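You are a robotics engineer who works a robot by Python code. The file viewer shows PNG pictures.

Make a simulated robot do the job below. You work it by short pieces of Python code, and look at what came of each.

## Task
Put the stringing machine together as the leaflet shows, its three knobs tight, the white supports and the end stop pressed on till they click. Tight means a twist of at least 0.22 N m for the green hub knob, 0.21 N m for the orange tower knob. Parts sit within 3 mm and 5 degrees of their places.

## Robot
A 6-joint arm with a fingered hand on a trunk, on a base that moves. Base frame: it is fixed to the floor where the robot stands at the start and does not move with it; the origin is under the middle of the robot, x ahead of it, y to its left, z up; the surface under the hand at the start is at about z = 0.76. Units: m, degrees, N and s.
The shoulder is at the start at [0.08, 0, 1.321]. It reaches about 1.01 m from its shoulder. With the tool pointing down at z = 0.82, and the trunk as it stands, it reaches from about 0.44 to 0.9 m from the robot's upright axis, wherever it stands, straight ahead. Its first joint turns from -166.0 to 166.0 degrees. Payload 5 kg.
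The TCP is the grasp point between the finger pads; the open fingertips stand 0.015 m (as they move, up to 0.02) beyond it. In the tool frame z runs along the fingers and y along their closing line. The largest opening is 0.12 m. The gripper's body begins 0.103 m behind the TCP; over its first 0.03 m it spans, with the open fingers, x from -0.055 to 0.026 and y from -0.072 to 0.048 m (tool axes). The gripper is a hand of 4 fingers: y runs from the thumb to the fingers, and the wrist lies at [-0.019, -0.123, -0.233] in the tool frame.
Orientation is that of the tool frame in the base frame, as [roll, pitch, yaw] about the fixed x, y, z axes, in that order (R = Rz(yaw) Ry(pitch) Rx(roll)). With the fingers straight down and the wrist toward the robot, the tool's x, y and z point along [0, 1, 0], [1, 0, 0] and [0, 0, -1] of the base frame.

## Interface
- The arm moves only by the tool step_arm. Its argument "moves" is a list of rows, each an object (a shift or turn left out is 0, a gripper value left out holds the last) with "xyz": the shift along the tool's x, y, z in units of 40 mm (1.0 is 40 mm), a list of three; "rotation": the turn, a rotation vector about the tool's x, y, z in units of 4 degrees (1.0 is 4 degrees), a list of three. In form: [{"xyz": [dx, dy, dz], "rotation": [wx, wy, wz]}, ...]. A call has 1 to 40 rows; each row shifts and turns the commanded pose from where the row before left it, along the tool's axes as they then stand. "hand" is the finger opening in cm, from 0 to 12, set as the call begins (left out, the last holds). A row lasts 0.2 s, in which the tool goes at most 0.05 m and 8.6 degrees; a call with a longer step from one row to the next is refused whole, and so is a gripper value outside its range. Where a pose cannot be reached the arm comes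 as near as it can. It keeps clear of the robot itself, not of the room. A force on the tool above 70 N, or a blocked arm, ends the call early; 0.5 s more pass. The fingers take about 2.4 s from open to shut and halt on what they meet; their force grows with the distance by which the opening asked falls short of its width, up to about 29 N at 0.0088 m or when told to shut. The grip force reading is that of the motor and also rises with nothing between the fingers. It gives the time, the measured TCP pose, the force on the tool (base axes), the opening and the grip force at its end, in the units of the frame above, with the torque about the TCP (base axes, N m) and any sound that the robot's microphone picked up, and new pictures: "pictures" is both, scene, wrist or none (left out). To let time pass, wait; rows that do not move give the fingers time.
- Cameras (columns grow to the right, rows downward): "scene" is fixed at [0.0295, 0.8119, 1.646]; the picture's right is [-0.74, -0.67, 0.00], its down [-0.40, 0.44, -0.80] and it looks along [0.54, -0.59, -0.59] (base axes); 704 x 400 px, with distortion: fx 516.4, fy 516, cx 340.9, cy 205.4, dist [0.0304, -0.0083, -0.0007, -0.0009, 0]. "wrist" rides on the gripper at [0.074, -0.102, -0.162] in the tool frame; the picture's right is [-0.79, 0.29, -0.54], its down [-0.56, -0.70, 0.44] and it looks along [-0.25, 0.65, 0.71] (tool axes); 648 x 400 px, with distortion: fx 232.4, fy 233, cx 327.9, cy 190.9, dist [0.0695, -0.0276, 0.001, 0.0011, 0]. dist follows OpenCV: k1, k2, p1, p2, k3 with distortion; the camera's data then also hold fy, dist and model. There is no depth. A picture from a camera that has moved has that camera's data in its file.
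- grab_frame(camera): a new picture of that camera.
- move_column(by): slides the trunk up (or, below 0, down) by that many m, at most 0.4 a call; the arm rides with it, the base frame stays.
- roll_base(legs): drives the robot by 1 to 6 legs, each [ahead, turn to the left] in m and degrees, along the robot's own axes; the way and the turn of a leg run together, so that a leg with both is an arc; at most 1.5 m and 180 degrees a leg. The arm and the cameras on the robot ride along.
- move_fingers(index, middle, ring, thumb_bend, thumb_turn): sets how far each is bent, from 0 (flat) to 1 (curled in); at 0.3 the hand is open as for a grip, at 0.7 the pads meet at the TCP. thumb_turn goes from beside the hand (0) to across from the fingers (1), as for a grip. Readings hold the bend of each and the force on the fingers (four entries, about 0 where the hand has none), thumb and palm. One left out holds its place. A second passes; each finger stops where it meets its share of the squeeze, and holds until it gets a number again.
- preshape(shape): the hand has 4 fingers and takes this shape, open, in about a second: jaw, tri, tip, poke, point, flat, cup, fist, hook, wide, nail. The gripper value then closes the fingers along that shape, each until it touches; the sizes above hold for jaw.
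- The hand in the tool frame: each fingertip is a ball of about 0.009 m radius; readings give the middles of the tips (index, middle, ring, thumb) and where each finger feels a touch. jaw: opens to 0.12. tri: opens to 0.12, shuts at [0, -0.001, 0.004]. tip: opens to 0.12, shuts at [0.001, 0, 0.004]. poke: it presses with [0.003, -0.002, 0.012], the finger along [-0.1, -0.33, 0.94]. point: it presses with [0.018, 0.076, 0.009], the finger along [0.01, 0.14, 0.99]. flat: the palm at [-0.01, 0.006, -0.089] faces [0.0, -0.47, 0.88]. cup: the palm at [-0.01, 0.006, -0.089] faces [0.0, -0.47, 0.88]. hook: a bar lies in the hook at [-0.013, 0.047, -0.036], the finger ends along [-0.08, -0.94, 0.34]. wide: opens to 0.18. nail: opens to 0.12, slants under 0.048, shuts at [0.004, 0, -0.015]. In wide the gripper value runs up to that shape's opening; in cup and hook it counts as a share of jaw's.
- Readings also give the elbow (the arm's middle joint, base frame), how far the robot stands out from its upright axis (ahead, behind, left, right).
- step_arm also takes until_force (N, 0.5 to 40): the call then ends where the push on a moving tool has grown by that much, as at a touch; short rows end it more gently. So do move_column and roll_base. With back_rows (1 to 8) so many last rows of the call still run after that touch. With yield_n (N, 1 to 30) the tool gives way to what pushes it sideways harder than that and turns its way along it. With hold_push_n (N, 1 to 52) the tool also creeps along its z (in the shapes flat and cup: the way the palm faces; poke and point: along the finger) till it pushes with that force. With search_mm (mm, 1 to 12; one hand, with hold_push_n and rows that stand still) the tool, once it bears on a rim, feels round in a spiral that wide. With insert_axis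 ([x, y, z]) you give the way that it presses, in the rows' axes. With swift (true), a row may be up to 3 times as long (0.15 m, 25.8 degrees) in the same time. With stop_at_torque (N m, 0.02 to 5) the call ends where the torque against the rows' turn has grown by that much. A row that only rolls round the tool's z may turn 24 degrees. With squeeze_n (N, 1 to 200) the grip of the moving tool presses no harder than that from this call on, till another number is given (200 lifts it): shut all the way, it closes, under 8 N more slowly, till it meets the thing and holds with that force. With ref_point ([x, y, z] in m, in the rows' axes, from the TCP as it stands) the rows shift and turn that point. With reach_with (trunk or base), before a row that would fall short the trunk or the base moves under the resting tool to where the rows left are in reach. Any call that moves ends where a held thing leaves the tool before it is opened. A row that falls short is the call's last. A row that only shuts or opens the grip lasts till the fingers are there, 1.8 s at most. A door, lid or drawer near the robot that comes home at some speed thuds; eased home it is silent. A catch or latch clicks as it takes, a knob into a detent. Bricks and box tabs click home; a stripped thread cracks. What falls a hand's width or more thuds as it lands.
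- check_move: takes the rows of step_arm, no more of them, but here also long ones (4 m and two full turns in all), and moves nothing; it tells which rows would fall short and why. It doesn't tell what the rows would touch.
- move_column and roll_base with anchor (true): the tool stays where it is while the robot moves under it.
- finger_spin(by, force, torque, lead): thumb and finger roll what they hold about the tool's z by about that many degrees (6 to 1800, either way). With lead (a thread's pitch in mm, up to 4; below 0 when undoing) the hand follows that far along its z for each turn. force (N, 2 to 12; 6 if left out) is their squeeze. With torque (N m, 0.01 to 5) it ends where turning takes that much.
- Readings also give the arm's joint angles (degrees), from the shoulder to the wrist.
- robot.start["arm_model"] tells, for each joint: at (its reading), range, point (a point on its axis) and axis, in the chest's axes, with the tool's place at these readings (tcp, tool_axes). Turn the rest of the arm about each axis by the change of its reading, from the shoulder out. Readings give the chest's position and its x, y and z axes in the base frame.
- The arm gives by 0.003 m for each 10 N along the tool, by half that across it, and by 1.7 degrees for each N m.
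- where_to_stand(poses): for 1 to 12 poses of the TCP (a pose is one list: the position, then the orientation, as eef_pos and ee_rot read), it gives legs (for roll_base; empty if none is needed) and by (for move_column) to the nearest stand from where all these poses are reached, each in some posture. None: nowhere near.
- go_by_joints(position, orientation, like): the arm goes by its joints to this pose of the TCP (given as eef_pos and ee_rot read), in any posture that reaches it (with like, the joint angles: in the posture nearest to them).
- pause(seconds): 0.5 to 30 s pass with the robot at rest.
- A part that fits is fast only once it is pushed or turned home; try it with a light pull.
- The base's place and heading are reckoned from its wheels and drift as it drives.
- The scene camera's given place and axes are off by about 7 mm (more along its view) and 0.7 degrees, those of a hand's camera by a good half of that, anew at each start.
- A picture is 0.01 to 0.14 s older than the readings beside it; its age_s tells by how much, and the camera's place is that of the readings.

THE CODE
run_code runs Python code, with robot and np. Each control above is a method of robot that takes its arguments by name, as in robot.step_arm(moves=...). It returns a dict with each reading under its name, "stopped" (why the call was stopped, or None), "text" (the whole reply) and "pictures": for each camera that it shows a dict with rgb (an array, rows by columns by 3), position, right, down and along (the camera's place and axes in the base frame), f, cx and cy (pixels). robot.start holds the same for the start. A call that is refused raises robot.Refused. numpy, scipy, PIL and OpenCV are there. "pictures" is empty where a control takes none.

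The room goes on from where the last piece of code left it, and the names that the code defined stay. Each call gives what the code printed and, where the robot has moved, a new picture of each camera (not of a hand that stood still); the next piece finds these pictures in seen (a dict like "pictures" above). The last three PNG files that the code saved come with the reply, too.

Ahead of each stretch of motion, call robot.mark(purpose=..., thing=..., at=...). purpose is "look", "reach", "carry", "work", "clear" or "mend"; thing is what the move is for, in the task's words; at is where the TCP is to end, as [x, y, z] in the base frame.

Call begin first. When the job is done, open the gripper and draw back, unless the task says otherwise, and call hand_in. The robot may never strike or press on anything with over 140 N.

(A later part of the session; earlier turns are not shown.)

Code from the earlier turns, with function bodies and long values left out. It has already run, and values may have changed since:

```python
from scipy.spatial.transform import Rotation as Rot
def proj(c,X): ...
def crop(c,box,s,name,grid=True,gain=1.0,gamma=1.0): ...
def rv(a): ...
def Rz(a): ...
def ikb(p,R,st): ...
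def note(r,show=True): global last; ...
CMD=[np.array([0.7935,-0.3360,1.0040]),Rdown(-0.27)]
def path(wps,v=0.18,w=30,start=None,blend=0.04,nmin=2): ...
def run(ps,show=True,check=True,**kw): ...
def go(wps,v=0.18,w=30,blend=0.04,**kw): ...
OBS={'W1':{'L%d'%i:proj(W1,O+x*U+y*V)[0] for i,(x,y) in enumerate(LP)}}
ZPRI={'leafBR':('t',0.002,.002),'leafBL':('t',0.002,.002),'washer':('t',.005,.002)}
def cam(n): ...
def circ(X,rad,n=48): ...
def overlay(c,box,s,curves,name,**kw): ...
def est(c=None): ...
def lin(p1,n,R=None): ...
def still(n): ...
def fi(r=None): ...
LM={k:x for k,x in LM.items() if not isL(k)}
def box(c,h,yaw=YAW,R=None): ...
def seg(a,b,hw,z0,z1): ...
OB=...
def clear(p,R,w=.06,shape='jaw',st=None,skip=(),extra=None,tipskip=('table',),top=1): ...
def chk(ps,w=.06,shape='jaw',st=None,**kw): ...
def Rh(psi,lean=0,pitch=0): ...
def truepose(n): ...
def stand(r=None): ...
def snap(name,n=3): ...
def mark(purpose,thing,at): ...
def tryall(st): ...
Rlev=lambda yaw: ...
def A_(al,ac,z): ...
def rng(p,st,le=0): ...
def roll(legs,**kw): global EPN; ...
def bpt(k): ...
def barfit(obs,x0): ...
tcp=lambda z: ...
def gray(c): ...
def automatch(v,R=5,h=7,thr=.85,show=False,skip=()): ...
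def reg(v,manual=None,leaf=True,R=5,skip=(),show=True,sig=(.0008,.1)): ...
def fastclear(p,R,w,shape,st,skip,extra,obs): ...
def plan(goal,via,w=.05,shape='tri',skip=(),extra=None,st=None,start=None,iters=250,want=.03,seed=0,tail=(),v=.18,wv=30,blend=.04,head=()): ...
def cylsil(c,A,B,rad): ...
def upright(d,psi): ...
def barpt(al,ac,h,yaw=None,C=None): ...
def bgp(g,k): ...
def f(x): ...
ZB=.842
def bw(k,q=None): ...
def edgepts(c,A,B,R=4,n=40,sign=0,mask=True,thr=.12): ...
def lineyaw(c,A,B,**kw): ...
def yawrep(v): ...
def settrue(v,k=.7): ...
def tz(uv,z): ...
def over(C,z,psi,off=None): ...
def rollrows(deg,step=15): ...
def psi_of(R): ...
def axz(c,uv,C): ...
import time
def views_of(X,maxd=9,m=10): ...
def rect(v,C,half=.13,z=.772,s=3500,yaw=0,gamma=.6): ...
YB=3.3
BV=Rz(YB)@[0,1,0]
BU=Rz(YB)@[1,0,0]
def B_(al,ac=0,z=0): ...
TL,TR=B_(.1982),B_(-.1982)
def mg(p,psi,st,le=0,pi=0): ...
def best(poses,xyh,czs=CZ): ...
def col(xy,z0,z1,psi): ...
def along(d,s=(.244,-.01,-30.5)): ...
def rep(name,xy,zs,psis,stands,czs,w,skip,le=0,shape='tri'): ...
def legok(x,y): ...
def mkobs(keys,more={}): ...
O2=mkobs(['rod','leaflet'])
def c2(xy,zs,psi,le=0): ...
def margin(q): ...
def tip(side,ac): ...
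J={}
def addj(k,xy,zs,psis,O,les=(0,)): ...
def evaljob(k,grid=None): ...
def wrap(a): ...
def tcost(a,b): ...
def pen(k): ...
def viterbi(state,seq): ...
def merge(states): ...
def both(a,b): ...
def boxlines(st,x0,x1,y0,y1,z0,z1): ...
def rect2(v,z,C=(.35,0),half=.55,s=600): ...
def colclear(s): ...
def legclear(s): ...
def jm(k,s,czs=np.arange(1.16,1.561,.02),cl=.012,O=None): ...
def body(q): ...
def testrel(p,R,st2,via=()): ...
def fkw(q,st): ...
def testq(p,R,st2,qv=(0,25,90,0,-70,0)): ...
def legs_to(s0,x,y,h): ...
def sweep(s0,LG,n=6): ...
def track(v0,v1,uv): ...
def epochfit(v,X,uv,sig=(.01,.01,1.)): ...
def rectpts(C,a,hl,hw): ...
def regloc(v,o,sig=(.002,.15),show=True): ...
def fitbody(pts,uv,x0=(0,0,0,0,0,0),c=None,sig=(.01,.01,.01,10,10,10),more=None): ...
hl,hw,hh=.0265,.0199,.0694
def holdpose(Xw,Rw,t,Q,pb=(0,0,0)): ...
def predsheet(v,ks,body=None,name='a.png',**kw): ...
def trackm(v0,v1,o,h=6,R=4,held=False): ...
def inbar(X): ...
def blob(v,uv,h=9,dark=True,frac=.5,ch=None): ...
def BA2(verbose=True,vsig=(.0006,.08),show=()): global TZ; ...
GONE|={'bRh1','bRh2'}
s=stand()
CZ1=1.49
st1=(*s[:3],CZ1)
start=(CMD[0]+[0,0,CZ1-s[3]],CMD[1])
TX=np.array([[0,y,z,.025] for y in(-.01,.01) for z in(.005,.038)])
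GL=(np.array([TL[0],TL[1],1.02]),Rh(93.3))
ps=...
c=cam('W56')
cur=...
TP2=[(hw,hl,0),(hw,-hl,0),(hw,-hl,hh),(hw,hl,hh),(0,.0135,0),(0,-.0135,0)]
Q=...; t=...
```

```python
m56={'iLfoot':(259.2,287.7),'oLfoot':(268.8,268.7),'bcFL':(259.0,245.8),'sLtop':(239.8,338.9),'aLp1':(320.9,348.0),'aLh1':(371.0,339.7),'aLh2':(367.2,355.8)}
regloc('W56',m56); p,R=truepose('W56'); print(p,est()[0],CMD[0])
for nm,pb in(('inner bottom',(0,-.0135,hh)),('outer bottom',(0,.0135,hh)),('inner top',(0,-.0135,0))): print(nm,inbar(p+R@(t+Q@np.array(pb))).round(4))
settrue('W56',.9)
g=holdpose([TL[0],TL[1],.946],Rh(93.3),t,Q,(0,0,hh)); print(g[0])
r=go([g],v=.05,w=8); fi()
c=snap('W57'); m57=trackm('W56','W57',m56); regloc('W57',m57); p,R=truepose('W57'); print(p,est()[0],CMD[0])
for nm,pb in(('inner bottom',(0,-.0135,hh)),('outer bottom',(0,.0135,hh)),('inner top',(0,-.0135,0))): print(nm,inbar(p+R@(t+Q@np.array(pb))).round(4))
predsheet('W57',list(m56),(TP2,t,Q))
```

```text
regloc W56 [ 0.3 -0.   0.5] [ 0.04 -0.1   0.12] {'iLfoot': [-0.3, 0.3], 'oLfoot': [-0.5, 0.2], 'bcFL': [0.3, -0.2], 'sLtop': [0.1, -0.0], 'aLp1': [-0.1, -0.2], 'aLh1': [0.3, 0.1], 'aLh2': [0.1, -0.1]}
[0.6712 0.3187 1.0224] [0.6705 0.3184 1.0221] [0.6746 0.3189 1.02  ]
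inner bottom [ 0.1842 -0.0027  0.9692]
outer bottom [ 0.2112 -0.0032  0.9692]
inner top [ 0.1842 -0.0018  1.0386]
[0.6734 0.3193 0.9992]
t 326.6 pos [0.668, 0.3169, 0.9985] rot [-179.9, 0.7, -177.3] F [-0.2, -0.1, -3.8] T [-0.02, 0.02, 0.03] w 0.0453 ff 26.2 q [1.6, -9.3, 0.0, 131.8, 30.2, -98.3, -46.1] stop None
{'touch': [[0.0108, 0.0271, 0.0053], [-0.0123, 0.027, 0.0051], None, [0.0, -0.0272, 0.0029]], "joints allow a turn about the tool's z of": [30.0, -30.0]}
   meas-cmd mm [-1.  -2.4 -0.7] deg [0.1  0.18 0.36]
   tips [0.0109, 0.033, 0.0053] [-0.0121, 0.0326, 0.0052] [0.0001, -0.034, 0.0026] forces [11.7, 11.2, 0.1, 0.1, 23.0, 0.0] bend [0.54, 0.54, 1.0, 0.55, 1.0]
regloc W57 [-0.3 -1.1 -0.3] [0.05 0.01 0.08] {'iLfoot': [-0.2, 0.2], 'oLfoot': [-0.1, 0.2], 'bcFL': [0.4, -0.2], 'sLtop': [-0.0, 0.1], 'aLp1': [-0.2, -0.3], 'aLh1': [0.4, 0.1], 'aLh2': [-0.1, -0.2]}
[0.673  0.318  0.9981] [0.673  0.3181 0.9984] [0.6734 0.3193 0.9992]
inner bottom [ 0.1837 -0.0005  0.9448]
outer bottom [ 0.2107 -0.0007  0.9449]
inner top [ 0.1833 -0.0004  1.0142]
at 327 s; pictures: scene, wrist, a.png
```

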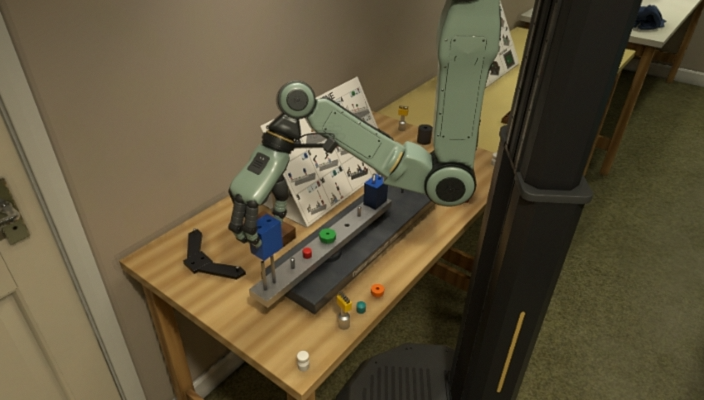

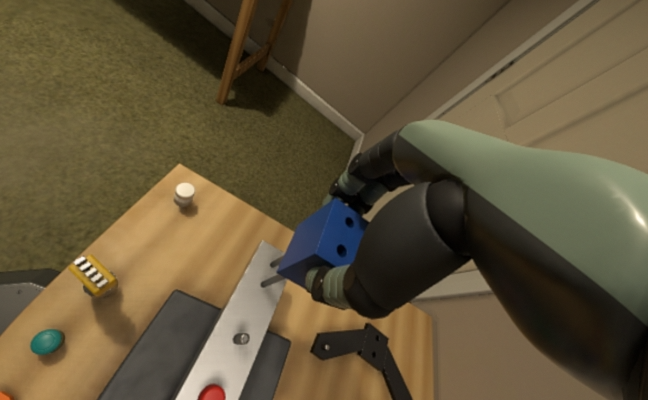

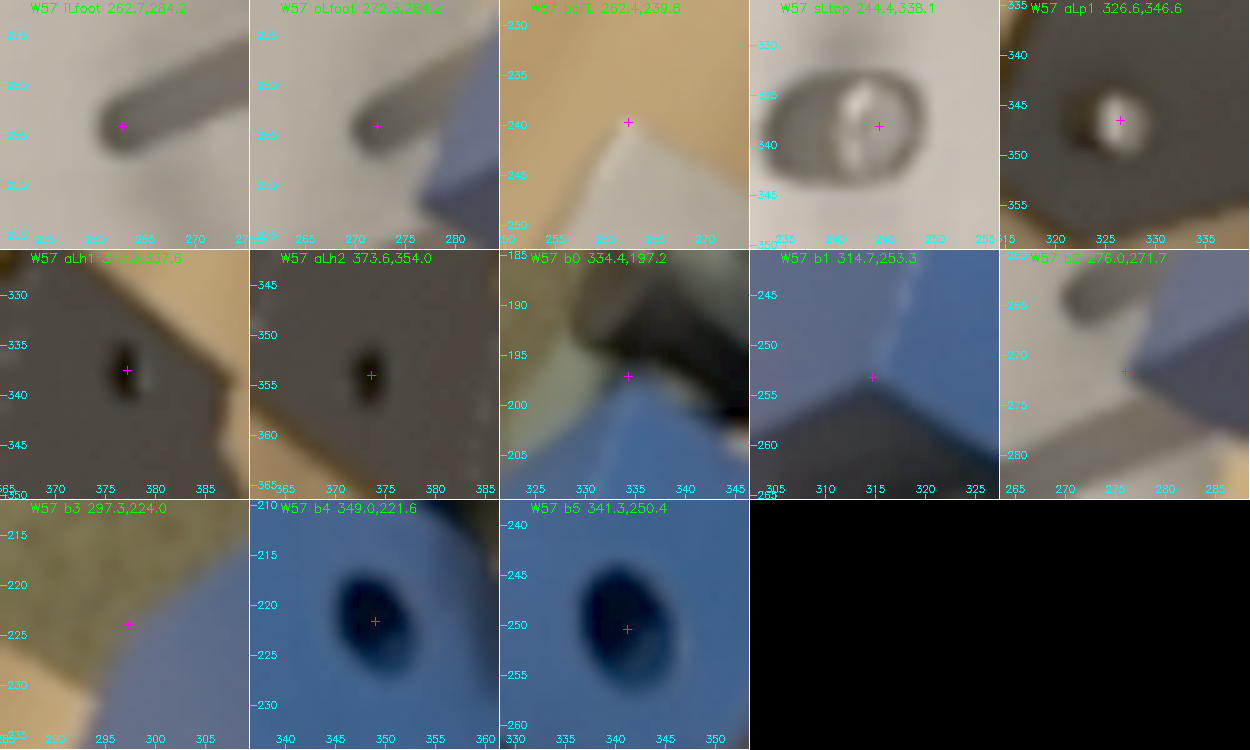

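```python
p0=CMD[0].copy(); p1=p0+.0009*BV+.0005*BU
ps=[(p1+[0,0,-.001],CMD[1])]+[(p1+[0,0,-.001-.1045*k/23],CMD[1]) for k in range(1,24)]
r=run(ps,until_force=4); fi(); print(est()[0], est()[0]-p0)
```

```text
t 332.2 pos [0.6669, 0.3204, 0.896] rot [-179.9, 0.8, -177.3] F [-0.1, -0.2, -2.1] T [0.02, -0.01, -0.02] w 0.0456 ff 26.6 q [1.1, -13.6, 0.0, 117.6, 29.9, -82.0, -54.9] stop stopped in row 24: the force on the tool changed by as much as was asked; the commanded pose now lies on the row's line, as far along as the tool got
{'touch': [[0.0109, 0.0261, 0.0038], [-0.0109, 0.0272, 0.0029], None, [-0.0006, -0.0278, 0.003]], "joints allow a turn about the tool's z of": [10.0, -60.0], 'stopped in row 24': "the force on the tool changed by as much as was asked; the commanded pose now lies on the row's line, as far along as the tool got"}
   tips [0.0109, 0.0316, 0.0037] [-0.011, 0.0328, 0.0033] [-0.0006, -0.0347, 0.0023] forces [12.4, 12.0, 0.1, 0.0, 23.9, 0.0] bend [0.55, 0.55, 1.0, 0.55, 1.0]
[0.6713 0.3204 0.8959] [-0.0022  0.001  -0.1033]
at 332 s; pictures: scene, wrist
```

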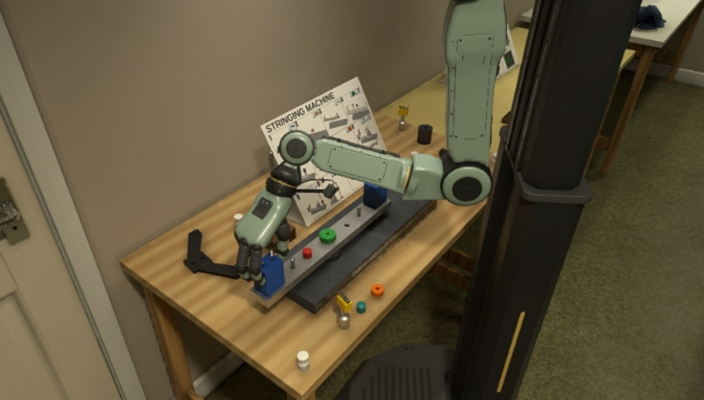

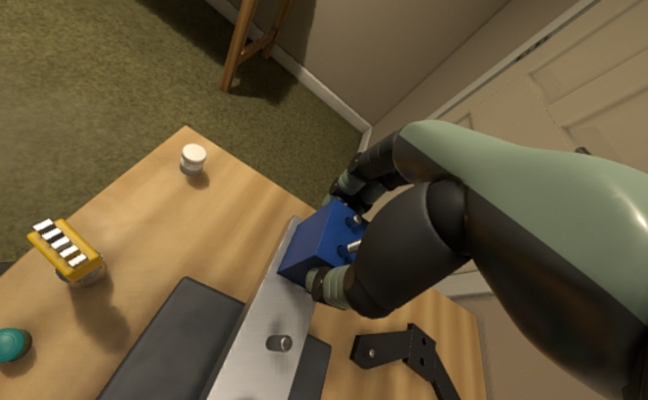

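```python
c=snap('W58'); OB['twL']=box([TL[0],TL[1],.877],[.02,.0265,.035],YB); GONE|={'iLfoot','oLfoot','iRfoot','oRfoot'}
# arm outline in its own frame: origin inner hole, x toward the opening, top face z=0
half=np.array([(-.0395,.026),(-.0235,.026),(.0255,.1115),(.0505,.1115),(.0505,.088),(.0075,.026),(.013,.026)])
ARM=np.vstack([half,half[::-1]*[1,-1],half[:1]]); ARM3=np.c_[ARM,0*ARM[:,0]]
def armout(H,a,z=None): return ARM3@Rz(a).T+H
d=LM['aLh2']-LM['aLh1']; aAL=np.degrees(np.arctan2(d[1],d[0])); d=LM['aLp2']-LM['aLp1']; print(aAL,np.degrees(np.arctan2(d[1],d[0]))-90,np.linalg.norm(d)/2,Rz(-aAL)@(LM['aLp1']-LM['aLh2']),Rz(-aAL)@(LM['aLp2']-LM['aLh2']))
aAL=-94.9
overlay(cam('W45'),(60,240,230,400),6,[armout(LM['aLh2'],aAL)],'a.png',gamma=.6)
d=LM['armpin']-LM['armh1']; aAR=np.degrees(np.arctan2(d[1],d[0]))-np.degrees(np.arctan2(.1001,.0383)); print(aAR,np.linalg.norm(d[:2]))
overlay(cam('W49'),(355,315,470,400),9,[armout(LM['armh1'],aAR)],'b.png',gamma=.6)
```

```text
-94.93885208306327 -94.81804542394958 0.10008903840047371 [ 0.0386 -0.1     0.0118] [0.0381 0.1002 0.0116]
9.430688843632964 0.10726860052792796
at 332 s; pictures: a.png, b.png
```

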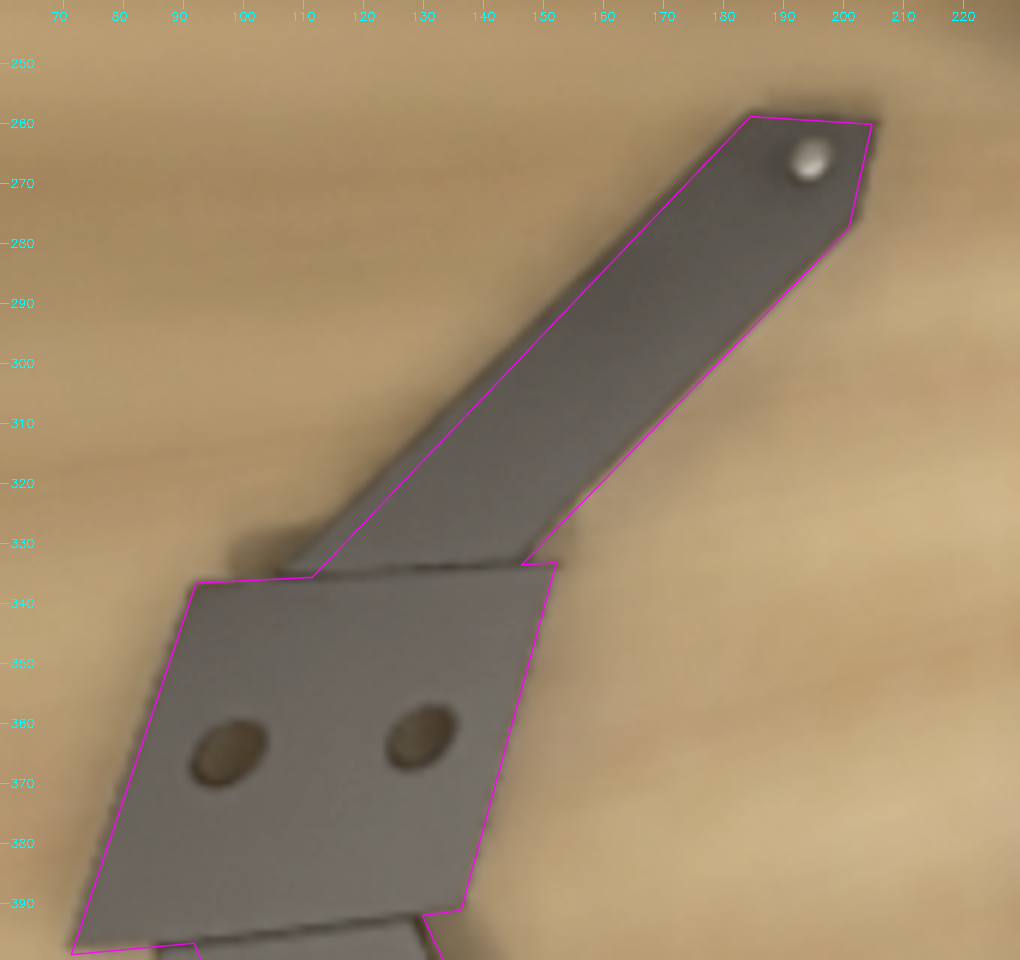

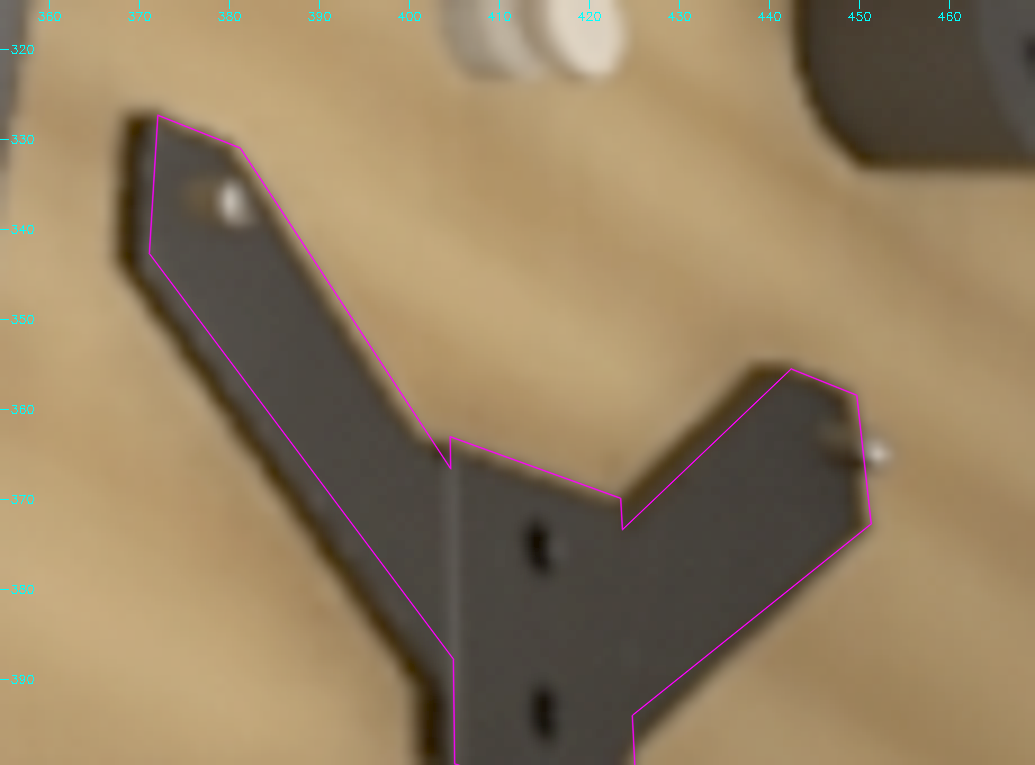

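```python
def armobs(H,a,n,z0=None):
    Rm=Rz(a); P=lambda x,y:H+Rm@[x,y,0]; z1=H[2]
    return {n+'0':box(P(-.0135,0)-[0,0,.006],[.0265,.026,.006],a),n+'1':seg(P(-.009,.026),P(.038,.1),.015,z1-.012,z1+.012),n+'2':seg(P(-.009,-.026),P(.038,-.1),.015,z1-.012,z1+.012)}
OB.update(armobs(LM['armh1'],aAR,'armR')); OB.update(armobs(LM['aLh2'],aAL,'armL'))
AR=LM['armh1']+Rz(aAR)@[-.0135,0,0]
CMD[0],CMD[1]=est(); s=stand()
def jvias(a,b,st,n,lift=0.):
    qa,qb=ikb(*a,st),ikb(*b,st); out=[]
    for k in range(1,n+1):
        f=k/(n+1); p,R=fkw(qa+(qb-qa)*f,st); out.append((p+[0,0,lift*np.sin(np.pi*f)],R))
    return out
a=(CMD[0]+[0,0,.06],Rh(92)); b=(np.array([AR[0],AR[1],.83]),Rh(aAR-180))
print(ikb(*a,s),ikb(*b,s))
V=jvias(a,b,s,4,.03)
for p,R in V: print(p.round(3),round(psi_of(R)),np.degrees(np.arccos(-R[2,2])).round(),clear(p,R,.068,'tri'))
```

```text
[  1.1639 -11.5628 125.9045  29.7608 -91.0912 -48.7069] [ 89.0838  29.7606  50.8686 -32.1858 -99.1454 119.1695]
[0.791 0.23  0.916] 43 21.0 ((0.01, 'rod', 'palm'), 19.434705346291324)
[0.877 0.094 0.884] -12 33.0 ((-0.022, 'leaflet', 'knuckle'), 15.994514724808184)
[ 0.908 -0.086  0.854] -73 33.0 ((-0.027, 'leaflet', 'palm'), 14.335302216055595)
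[ 0.851 -0.283  0.831] -126 21.0 ((-0.016, 'leaflet', 'cam'), 14.465287041719847)
at 332 s; pictures: none, as the robot has not moved
```

```python
V0=[(np.array([.76,.22,1.05]),V[0][1]),(np.array([.82,.03,1.08]),V[1][1]),(np.array([.81,-.18,1.04]),V[2][1]),(np.array([.76,-.36,.95]),V[3][1])]
t0=time.time()
ps=plan((np.array([AR[0],AR[1],.815]),Rh(aAR-180)),V0,w=.068,shape='tri',head=[a],tail=[(np.array([AR[0],AR[1],.845]),Rh(aAR-176))],iters=700,v=.2,wv=38,want=.035,skip=('twL','biL','boL','armR0','armR1','armR2'))
print(time.time()-t0); chk(ps,.068,'tri'); print([round(margin(ikb(p,R,s))) for p,R in ps]); print([(p.round(2).tolist(),round(psi_of(R)),round(np.degrees(np.arccos(-R[2,2])))) for p,R in ps[::2]])
```

```text
via [[0.893, 0.272, 1.097], [0.817, 0.049, 0.978], [0.804, -0.206, 0.854], [0.831, -0.267, 0.911]]
rows 42 min joint margin 8 at 17 [(0.021, 'rod', 'tip', 16), (0.031, 'bsL', 'tip', 0), (0.04, 'plate', 'tip', 26), (0.04, 'table', 'tip', 41)]
75.06887722015381
rows 42 min joint margin 8 at 17 [(0.004, 'twL', 'tip', 0), (0.015, 'biL', 'tip', 0), (0.016, 'boL', 'tip', 0), (0.021, 'rod', 'tip', 16)]
[11, 12, 15, 19, 20, 18, 16, 14, 13, 11, 10, 8, 8, 8, 8, 8, 8, 8, 8, 11, 11, 10, 10, 10, 10, 10, 11, 12, 13, 14, 14, 15, 16, 16, 17, 17, 15, 14, 14, 15, 17, 19]
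[([0.67, 0.32, 0.9], 93, 1), ([0.68, 0.32, 0.95], 89, 1), ([0.72, 0.31, 0.99], 77, 6), ([0.77, 0.3, 1.02], 63, 11), ([0.82, 0.29, 1.05], 49, 17), ([0.87, 0.28, 1.08], 35, 21), ([0.88, 0.24, 1.08], 22, 27), ([0.86, 0.18, 1.05], 10, 33), ([0.84, 0.11, 1.01], -1, 39), ([0.82, 0.04, 0.98], -15, 42), ([0.81, -0.02, 0.95], -31, 36), ([0.81, -0.08, 0.92], -48, 29), ([0.81, -0.14, 0.89], -63, 22), ([0.81, -0.2, 0.86], -77, 15), ([0.81, -0.23, 0.88], -90, 17), ([0.83, -0.25, 0.9], -102, 22), ([0.81, -0.29, 0.9], -117, 21), ([0.78, -0.34, 0.89], -132, 15), ([0.75, -0.38, 0.87], -146, 9), ([0.72, -0.43, 0.85], -160, 3), ([0.7, -0.45, 0.82], -170, 0)]
at 332 s; pictures: none, as the robot has not moved
```

```python
addj('arm L -86',B_(.198),(.927,.962),[-86.7],O2); addj('arm R 93',B_(-.198),(.927,.962),[93.3],O2)
KC=['arm L -86','arm R 93','pk armR 10']
def jm2(k,s,czs=np.arange(1.16,1.561,.02)):
    return max((round(min(margin(ikb(p,R,(*s,cz))) for p,R in P)),round(float(cz),2)) for P in J[k][0] for cz in czs)
for h in(-30,0,30):
    print('heading',h)
    for x in(.0,.04,.08,.12,.16):
        print(x,' | '.join('%.2f: '%y+' '.join('%2d'%jm2(k,(x,y,h))[0] for k in KC) for y in(-.15,-.1,-.05,0,.05,.1,.15)))
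```

```text
heading -30
0.0 -0.15: -99 20 44 | -0.10: -99 18 41 | -0.05: -99 17 37 | 0.00: -99 13 33 | 0.05:  2 11 22 | 0.10:  7  7 -99 | 0.15:  9  3 -99
0.04 -0.15: -99 23 46 | -0.10: -99 21 41 | -0.05: -99 19 39 | 0.00: -1 18 36 | 0.05:  4 15 30 | 0.10:  8 10 14 | 0.15: 12  6 -99
0.08 -0.15: -99 21 47 | -0.10: -99 19 43 | -0.05: -4 16 41 | 0.00:  2 15 37 | 0.05:  5 15 33 | 0.10: 12 12 28 | 0.15:  9 11 -99
0.12 -0.15: -99 18 48 | -0.10: -9 15 45 | -0.05: -2 12 42 | 0.00:  4 10 38 | 0.05:  9  9 34 | 0.10:  5  9 29 | 0.15:  4 10 22
0.16 -0.15: -99 15 49 | -0.10: -6 12 46 | -0.05:  1  9 42 | 0.00:  4  7 38 | 0.05:  3  5 35 | 0.10:  1  4 31 | 0.15:  0  4 26
heading 0
0.0 -0.15: -99 20 42 | -0.10: -99 18 38 | -0.05: -5 15 34 | 0.00:  0 11 30 | 0.05:  6 10 -99 | 0.10: 11  6 -99 | 0.15: 15  1 -99
0.04 -0.15: -99 23 43 | -0.10: -99 21 40 | -0.05: -2 18 36 | 0.00:  4 16 32 | 0.05:  7 12 26 | 0.10: 13  9 -99 | 0.15: 12  4 -99
0.08 -0.15: -99 18 45 | -0.10: -4 16 42 | -0.05:  1 14 38 | 0.00:  5 13 34 | 0.05: 10 13 30 | 0.10:  8 11 14 | 0.15:  7  8 -99
0.12 -0.15: -9 15 47 | -0.10: -2 12 42 | -0.05:  3 10 39 | 0.00:  8  8 35 | 0.05:  4  8 31 | 0.10:  3  8 26 | 0.15:  3 11 -99
0.16 -0.15: -5 12 46 | -0.10:  1  9 44 | -0.05:  4  6 39 | 0.00:  2  4 36 | 0.05:  0  3 31 | 0.10: -1  3 27 | 0.15: -1  4 14
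heading 30
0.0 -0.15: -99 17 39 | -0.10: -99 16 35 | -0.05:  0 13 30 | 0.00:  3  9 -99 | 0.05:  8  6 -99 | 0.10: 13  2 -99 | 0.15: 16 -99 -99
0.04 -0.15: -99 20 40 | -0.10: -4 18 37 | -0.05:  3 15 33 | 0.00:  7 12 26 | 0.05: 10  8 -99 | 0.10: 14  6 -99 | 0.15: 13  0 -99
0.08 -0.15: -8 17 41 | -0.10: -1 16 38 | -0.05:  4 15 35 | 0.00: 10 15 30 | 0.05: 10 10 16 | 0.10:  8  7 -99 | 0.15:  8  4 -99
0.12 -0.15: -4 13 39 | -0.10:  2 11 39 | -0.05:  8 10 35 | 0.00:  6  9 32 | 0.05:  4  9 26 | 0.10:  4  8 -99 | 0.15:  5  5 -99
0.16 -0.15: -3 10 32 | -0.10:  3  8 35 | -0.05:  5  6 36 | 0.00:  1  4 32 | 0.05:  0  4 28 | 0.10:  0  5 18 | 0.15:  1  8 -99
at 332 s; pictures: none, as the robot has not moved
```

```python
AL=LM['aLh2']+Rz(aAL)@[-.0135,0,0]; print(AL)
for dz in(-.675,-.665,-.655,-.645,-.635,-.625,-.615,-.605): q=ikb([AL[0],AL[1],s[3]+dz],Rh(aAL),s); print(dz,round(.776-dz,3),None if q is None else q.round(),round(margin(q)))
```

```text
[0.9306 0.337  0.772 ]
-0.675 1.451 None -99
-0.665 1.441 None -99
-0.655 1.431 None -99
-0.645 1.421 [ -6.  47.  21. -24. -97. 142.] 7
-0.635 1.411 [  -6.   44.   28.  -24. -101.  140.] 14
-0.625 1.401 [  -6.   43.   33.  -24. -104.  138.] 11
-0.615 1.391 [  -6.   42.   37.  -25. -107.  137.] 8
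-0.605 1.381 [  -6.   41.   41.  -25. -109.  136.] 6
at 332 s; pictures: none, as the robot has not moved
```

```python
a=(CMD[0]+[0,0,.062],Rh(92)); b=(np.array([AL[0],AL[1],.870]),Rh(aAL))
V0=[(np.array([.76,.33,.98]),Rh(45)),(np.array([.85,.34,.96]),Rh(-5)),(np.array([.91,.34,.91]),Rh(-55))]
ps=plan(b,V0,w=.068,shape='tri',head=[a],iters=300,v=.18,wv=42,want=.035,skip=('twL','biL','boL'))
chk(ps,.068,'tri'); print([round(margin(ikb(p,R,s))) for p,R in ps]); print([(p.round(2).tolist(),round(psi_of(R)),round(np.degrees(np.arccos(-R[2,2])))) for p,R in ps[::2]])
```

```text
via [[0.761, 0.364, 0.953], [0.867, 0.345, 1.073], [0.965, 0.35, 0.915]]
rows 27 min joint margin 9 at 24 [(0.03, 'bsL', 'tip', 0), (0.047, 'bar', 'tip', 0), (0.07, 'lock', 'tip', 0), (0.073, 'wall', 'cam', 26)]
rows 27 min joint margin 9 at 24 [(0.004, 'twL', 'tip', 0), (0.011, 'biL', 'tip', 4), (0.016, 'boL', 'tip', 0), (0.073, 'wall', 'cam', 26)]
[10, 12, 14, 15, 15, 15, 17, 19, 23, 24, 23, 22, 18, 16, 16, 16, 15, 14, 13, 12, 12, 11, 10, 9, 9, 9, 10]
[([0.67, 0.32, 0.9], 93, 1), ([0.68, 0.32, 0.95], 89, 0), ([0.7, 0.34, 0.96], 75, 0), ([0.73, 0.35, 0.95], 58, 1), ([0.77, 0.36, 0.96], 42, 1), ([0.81, 0.35, 1.01], 27, 1), ([0.86, 0.35, 1.06], 11, 1), ([0.89, 0.35, 1.04], -5, 1), ([0.91, 0.35, 1.0], -22, 1), ([0.93, 0.35, 0.97], -38, 0), ([0.95, 0.35, 0.93], -55, 0), ([0.95, 0.35, 0.9], -72, 0), ([0.94, 0.34, 0.88], -88, 0), ([0.93, 0.34, 0.87], -95, 0)]
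at 332 s; pictures: none, as the robot has not moved
```

```python
def plan(goal,via,w=.05,shape='tri',skip=(),extra=None,st=None,start=None,iters=250,want=.03,seed=0,tail=(),v=.18,wv=30,blend=.04,head=(),mm=7,tilt=None):
    "move the via points so that the rounded path is clear and short"
    st=st or stand(); start=start or (CMD[0],CMD[1]); rs=np.random.RandomState(seed)
    os_=[o for k,o in OB.items() if k not in skip]; obs=(np.array([o[1] for o in os_]),np.array([np.linalg.norm(o[2]) if o[0]=='b' else np.hypot(o[2],o[3]) for o in os_]),os_)
    def cost(V):
        wp=list(head)+V+list(tail)+[goal]; ps=path(wp,v*.8,wv*.8,start=start,blend=blend); r=np.array([fastclear(p,R,w,shape,st,skip,extra,obs) for p,R in ps])
        al=[start]+wp; D=np.array([(np.linalg.norm(a[0]-b[0]),Rot.from_matrix(a[1].T@b[1]).magnitude()*.3) for a,b in zip(al,al[1:])]); L=.5*D.max(1).sum()+.7*D[:,0].sum()+.3*D[:,1].sum()
        return L+60*np.maximum(want-r[:,0],0).max()+6*np.maximum(want-r[:,0],0).sum()+.02*np.maximum(mm-r[:,1],0).sum()
    V=[(np.array(p,float),R) for p,R in via]; best=cost(V)
    for i in range(iters if V else 0):
        s=.03*(1-i/iters)+.003; j=rs.randint(len(V)); N=list(V); w_=rs.randn(3)*s*3*(rs.rand()<.5)*([1,1,1] if tilt is None else [tilt,tilt,1]); N[j]=(V[j][0]+rs.randn(3)*s*(rs.rand(3)<.7),rv(w_)@V[j][1])
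        c_=cost(N)
        if c_<best: best,V=c_,N
    ps=path(list(head)+V+list(tail)+[goal],v,wv,start=start,blend=blend); chk(ps,w,shape,st,skip=skip,extra=extra,tipskip=())
    print('via',[(p.round(3).tolist(),round(psi_of(R)),round(np.degrees(np.arccos(min(1,-R[2,2]))))) for p,R in V],'len %.2f'%sum(np.linalg.norm(a[0]-b[0]) for a,b in zip([start]+ps,ps)))
    return ps
a=(CMD[0]+[0,0,.068],Rh(92))
ps=plan(b,V0,w=.068,shape='tri',head=[a],iters=300,v=.18,wv=42,want=.035,skip=('twL','biL','boL','bsL'))
chk(ps,.068,'tri'); print([round(margin(ikb(p,R,s))) for p,R in ps]); chk(ps[3:],.068,'tri')
```

```text
rows 27 min joint margin 7 at 23 [(0.046, 'bar', 'tip', 0), (0.07, 'lock', 'tip', 0), (0.073, 'wall', 'cam', 26), (0.076, 'armL1', 'tip', 26)]
via [([0.728, 0.324, 0.943], 49, 1), ([0.816, 0.329, 0.914], 1, 1), ([0.895, 0.335, 0.883], -55, 1)] len 0.33
rows 27 min joint margin 7 at 23 [(0.004, 'twL', 'tip', 0), (0.014, 'biL', 'tip', 6), (0.016, 'boL', 'tip', 0), (0.073, 'wall', 'cam', 26)]
[10, 12, 13, 13, 11, 9, 8, 8, 9, 11, 15, 19, 24, 29, 29, 26, 23, 19, 17, 14, 12, 10, 8, 7, 8, 9, 10]
rows 24 min joint margin 7 at 20 [(0.014, 'biL', 'tip', 3), (0.016, 'twL', 'tip', 5), (0.033, 'boL', 'tip', 0), (0.073, 'wall', 'cam', 23)]
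at 332 s; pictures: none, as the robot has not moved
```

```python
ps=path([a,(np.array([.74,.325,.972]),Rh(55)),(np.array([.825,.33,.94]),Rh(0)),(np.array([.90,.335,.89]),Rh(-55)),b],v=.18,w=42)
chk(ps[2:],.068,'tri'); print([round(margin(ikb(p,R,s))) for p,R in ps])
mark('clear','blue tower',a[0])
r=run(still(3),hand=6.8); fi()
mark('reach','black V arm',[AL[0],AL[1],.776])
r=run(ps); fi()
c=snap('W59'); reg('W59'); print(truepose('W59')[0],CMD[0]); crop(c,(0,0,648,400),2,'a.png')
overlay(cam('W59'),(190,160,390,330),5,[armout(LM['aLh2'],aAL),circ(LM['aLh1'],.0045),circ(LM['aLh2'],.0045)],'b.png',gamma=.6)
```

```text
rows 25 min joint margin 7 at 21 [(0.016, 'biL', 'tip', 0), (0.026, 'boL', 'tip', 0), (0.026, 'twL', 'tip', 0), (0.073, 'wall', 'cam', 24)]
[10, 12, 14, 15, 15, 15, 16, 16, 17, 18, 21, 24, 28, 29, 27, 24, 21, 18, 16, 13, 11, 9, 8, 7, 8, 9, 10]
t 333.9 pos [0.6669, 0.3204, 0.8959] rot [-179.9, 0.6, -177.2] F [-0.2, -0.1, 0.0] T [0.01, 0.0, 0.0] w 0.0673 ff 0.0 q [1.1, -13.6, 0.0, 117.5, 29.9, -81.9, -54.9] stop None
{'mean force': [-0.13, 0.2, -0.05], "joints allow a turn about the tool's z of": [10.0, -60.0]}
   meas-cmd mm [ 0.   0.1 -0. ] deg [0.01 0.17 0.11]
   tips [0.0114, 0.0424, 0.0046] [-0.0104, 0.0424, 0.005] [0.0008, -0.0448, 0.0027] forces [0.0, 0.1, 0.1, 0.0, 0.0, 0.0] bend [0.48, 0.47, 0.95, 0.48, 1.0]
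t 339.6 pos [0.9271, 0.3348, 0.8718] rot [-179.7, -0.3, -5.1] F [-0.2, -1.1, 0.2] T [-0.04, 0.02, -0.01] w 0.0673 ff 0.1 q [-5.8, 41.4, 0.0, 37.0, -24.6, -105.9, 137.6] stop None
{"joints allow a turn about the tool's z of": [10.0, -250.0]}
   meas-cmd mm [ 0.9 -1.8  1.8] deg [ 0.27 -0.32 -0.13]
   tips [0.0114, 0.0424, 0.0046] [-0.0104, 0.0424, 0.005] [0.0008, -0.0448, 0.0027] forces [0.0, 0.0, 0.1, 0.0, 0.0, 0.0] bend [0.48, 0.47, 0.95, 0.48, 1.0]
reg W59 ['aLh1', 'aLh2'] 0 rms 0.24 corr mm [-1.9  0.3  0.2] [ 0.02  0.07 -0.02]
[0.9299 0.336  0.8706] [0.9306 0.337  0.87  ]
at 340 s; pictures: scene, wrist, a.png, b.png
```

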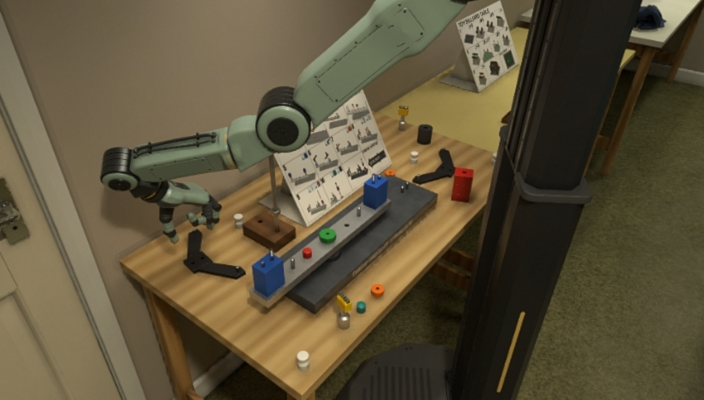

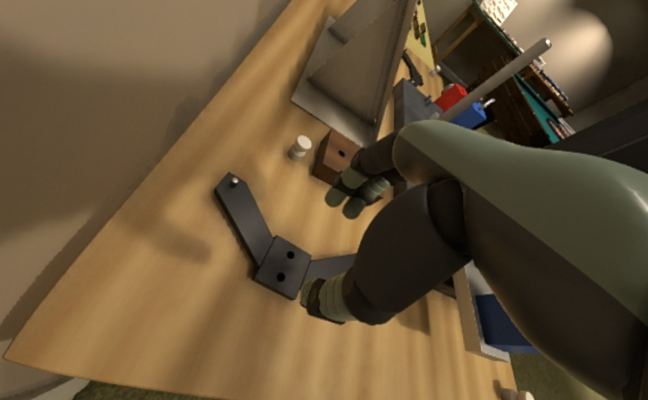

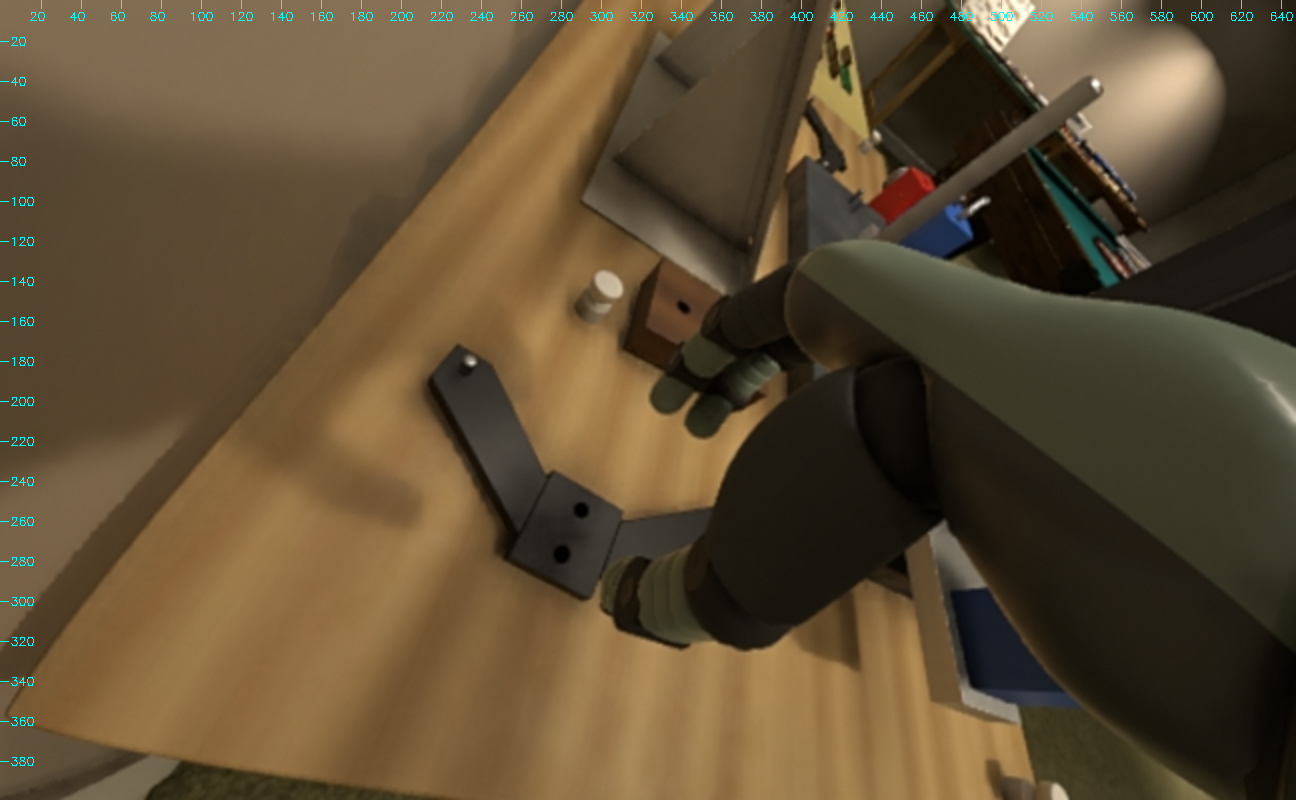

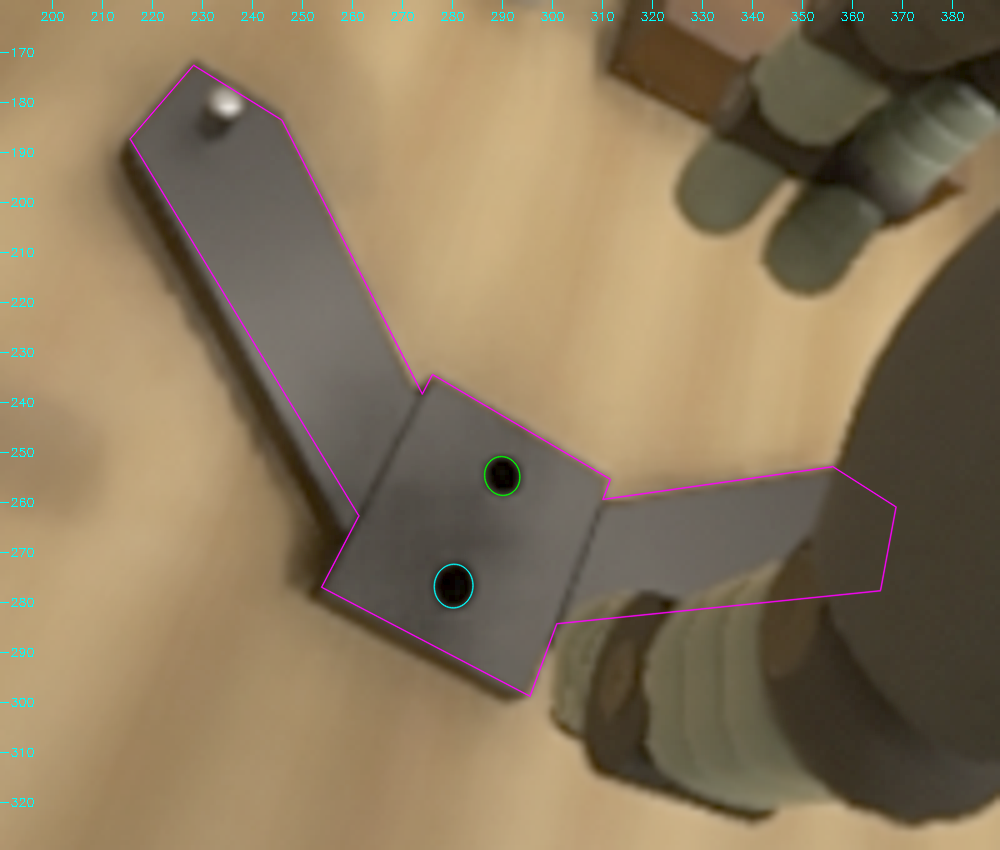

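```python
r=note(robot.move_column(by=-.083))
c=snap('W60'); OBS['W60']={}; c=cam('W60'); m60={k:blob('W60',proj(c,LM[k])[0],7) for k in('aLh1','aLh2')}; m60['wBL']=blob('W60',proj(c,LM['wBL'])[0],9,False,frac=.3)
m60.pop('wBL'); m60['aLp2']=blob('W60',proj(c,LM['aLp2'])[0],5,False,frac=.7)
regloc('W60',m60,sig=(.0012,.1)); print(truepose('W60')[0],est()[0],stand())
overlay(cam('W60'),(200,140,400,310),5,[armout(LM['aLh2'],aAL),circ(LM['aLh1'],.0045),circ(LM['aLh2'],.0045),circ(LM['aLp2'],.003)],'b.png',gamma=.6)
```

```text
t 341.2 pos [0.9271, 0.3364, 0.7893] rot [-179.7, -0.2, -5.0] F [0.3, 0.4, -0.5] T [-0.01, 0.01, 0.01] w 0.0673 ff 0.0 q [-5.8, 41.4, 0.0, 37.0, -24.6, -105.9, 137.4] stop None
regloc W60 [-1.   0.2 -0.6] [0.03 0.07 0.06] {'aLh1': [0.1, -0.2], 'aLh2': [0.4, -0.1], 'aLp2': [-1.7, 0.6]}
[0.9296 0.3356 0.7876] [0.931  0.3359 0.7886] (0.404892314718768, -0.018968350929072307, 37.614782149716085, 1.4097)
at 341 s; pictures: scene, wrist, b.png
```

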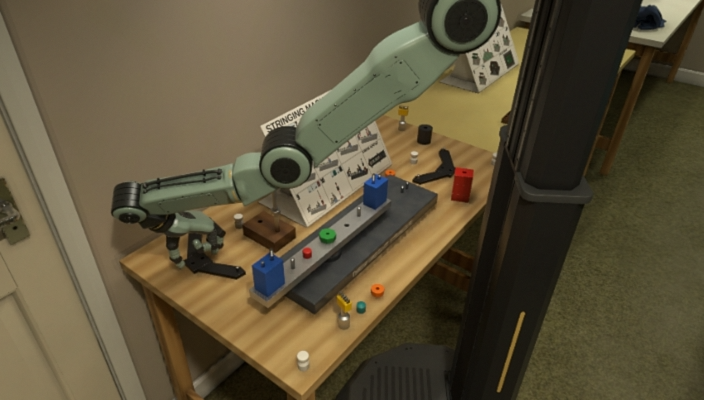

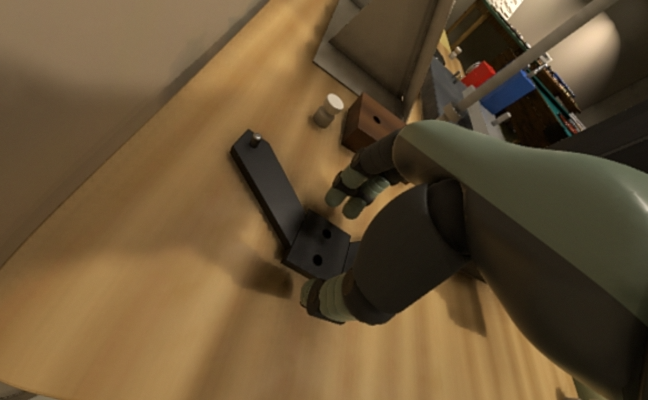

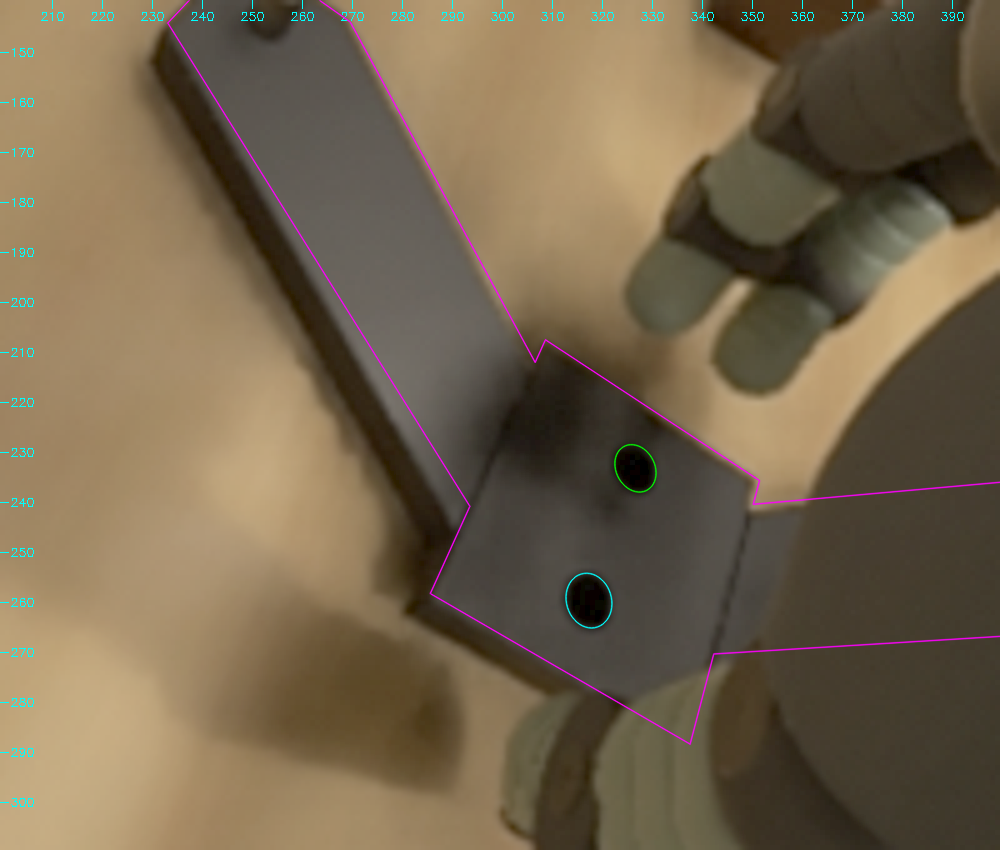

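```python
OBS['W60'].pop('aLp2',None); settrue('W60',.6)
ps=lin([AL[0],AL[1],.7795],2,Rh(aAL)); ps+=[(np.array([AL[0],AL[1],.7795-.0015*k]),Rh(aAL)) for k in range(1,7)]
r=run(ps,until_force=2.5,hand=6.2); fi(); print(r.get('touch'),est()[0])
CMD[0],CMD[1]=est()
r=note(robot.step_arm(moves=[{}]*6,hand=3.8,squeeze_n=26,hold_push_n=2.5)); fi(); print(r.get('touch'),est()[0])
c=snap('W61'); crop(c,(220,110,400,310),4.6,'b.png',gamma=.5)
```

```text
t 343.3 pos [0.9273, 0.3365, 0.7745] rot [179.9, 0.1, -5.0] F [-1.0, 0.7, 0.6] T [0.01, 0.01, 0.0] w 0.0624 ff 0.0 q [-5.9, 44.7, 0.0, 27.9, -24.0, -101.2, 139.7] stop stopped in row 8: the force on the tool changed by as much as was asked; the commanded pose now lies on the row's line, as far along as the tool got
{'touch': [None, [-0.0158, 0.0385, 0.015], None, None], "joints allow a turn about the tool's z of": [0.0, -240.0], 'stopped in row 8': "the force on the tool changed by as much as was asked; the commanded pose now lies on the row's line, as far along as the tool got"}
   tips [0.0113, 0.0401, 0.0055] [-0.0107, 0.0403, 0.0048] [0.0003, -0.041, 0.0033] forces [0.0, 0.3, 0.0, 0.1, 0.1, 0.0] bend [0.49, 0.49, 0.95, 0.49, 1.0]
[None, [-0.0158, 0.0385, 0.015], None, None] [0.9314 0.3362 0.7747]
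t 345.3 pos [0.9274, 0.3363, 0.7745] rot [179.9, 0.1, -4.9] F [-0.1, 0.5, 3.5] T [-0.01, -0.02, 0.0] w 0.0458 ff 25.6 q [-5.8, 44.5, 0.0, 28.3, -24.1, -101.3, 139.6] stop None
   tips [0.0105, 0.0327, 0.0043] [-0.0109, 0.0327, 0.0039] [0.0012, -0.0339, 0.0029] forces [12.6, 13.1, 0.0, 0.0, 26.3, 0.1] bend [0.54, 0.54, 1.0, 0.55, 1.0]
[[0.0117, 0.0269, 0.0051], [-0.0113, 0.0269, 0.0052], None, [-0.0005, -0.0287, 0.004]] [0.9315 0.3361 0.7747]
at 345 s; pictures: scene, wrist, b.png
```

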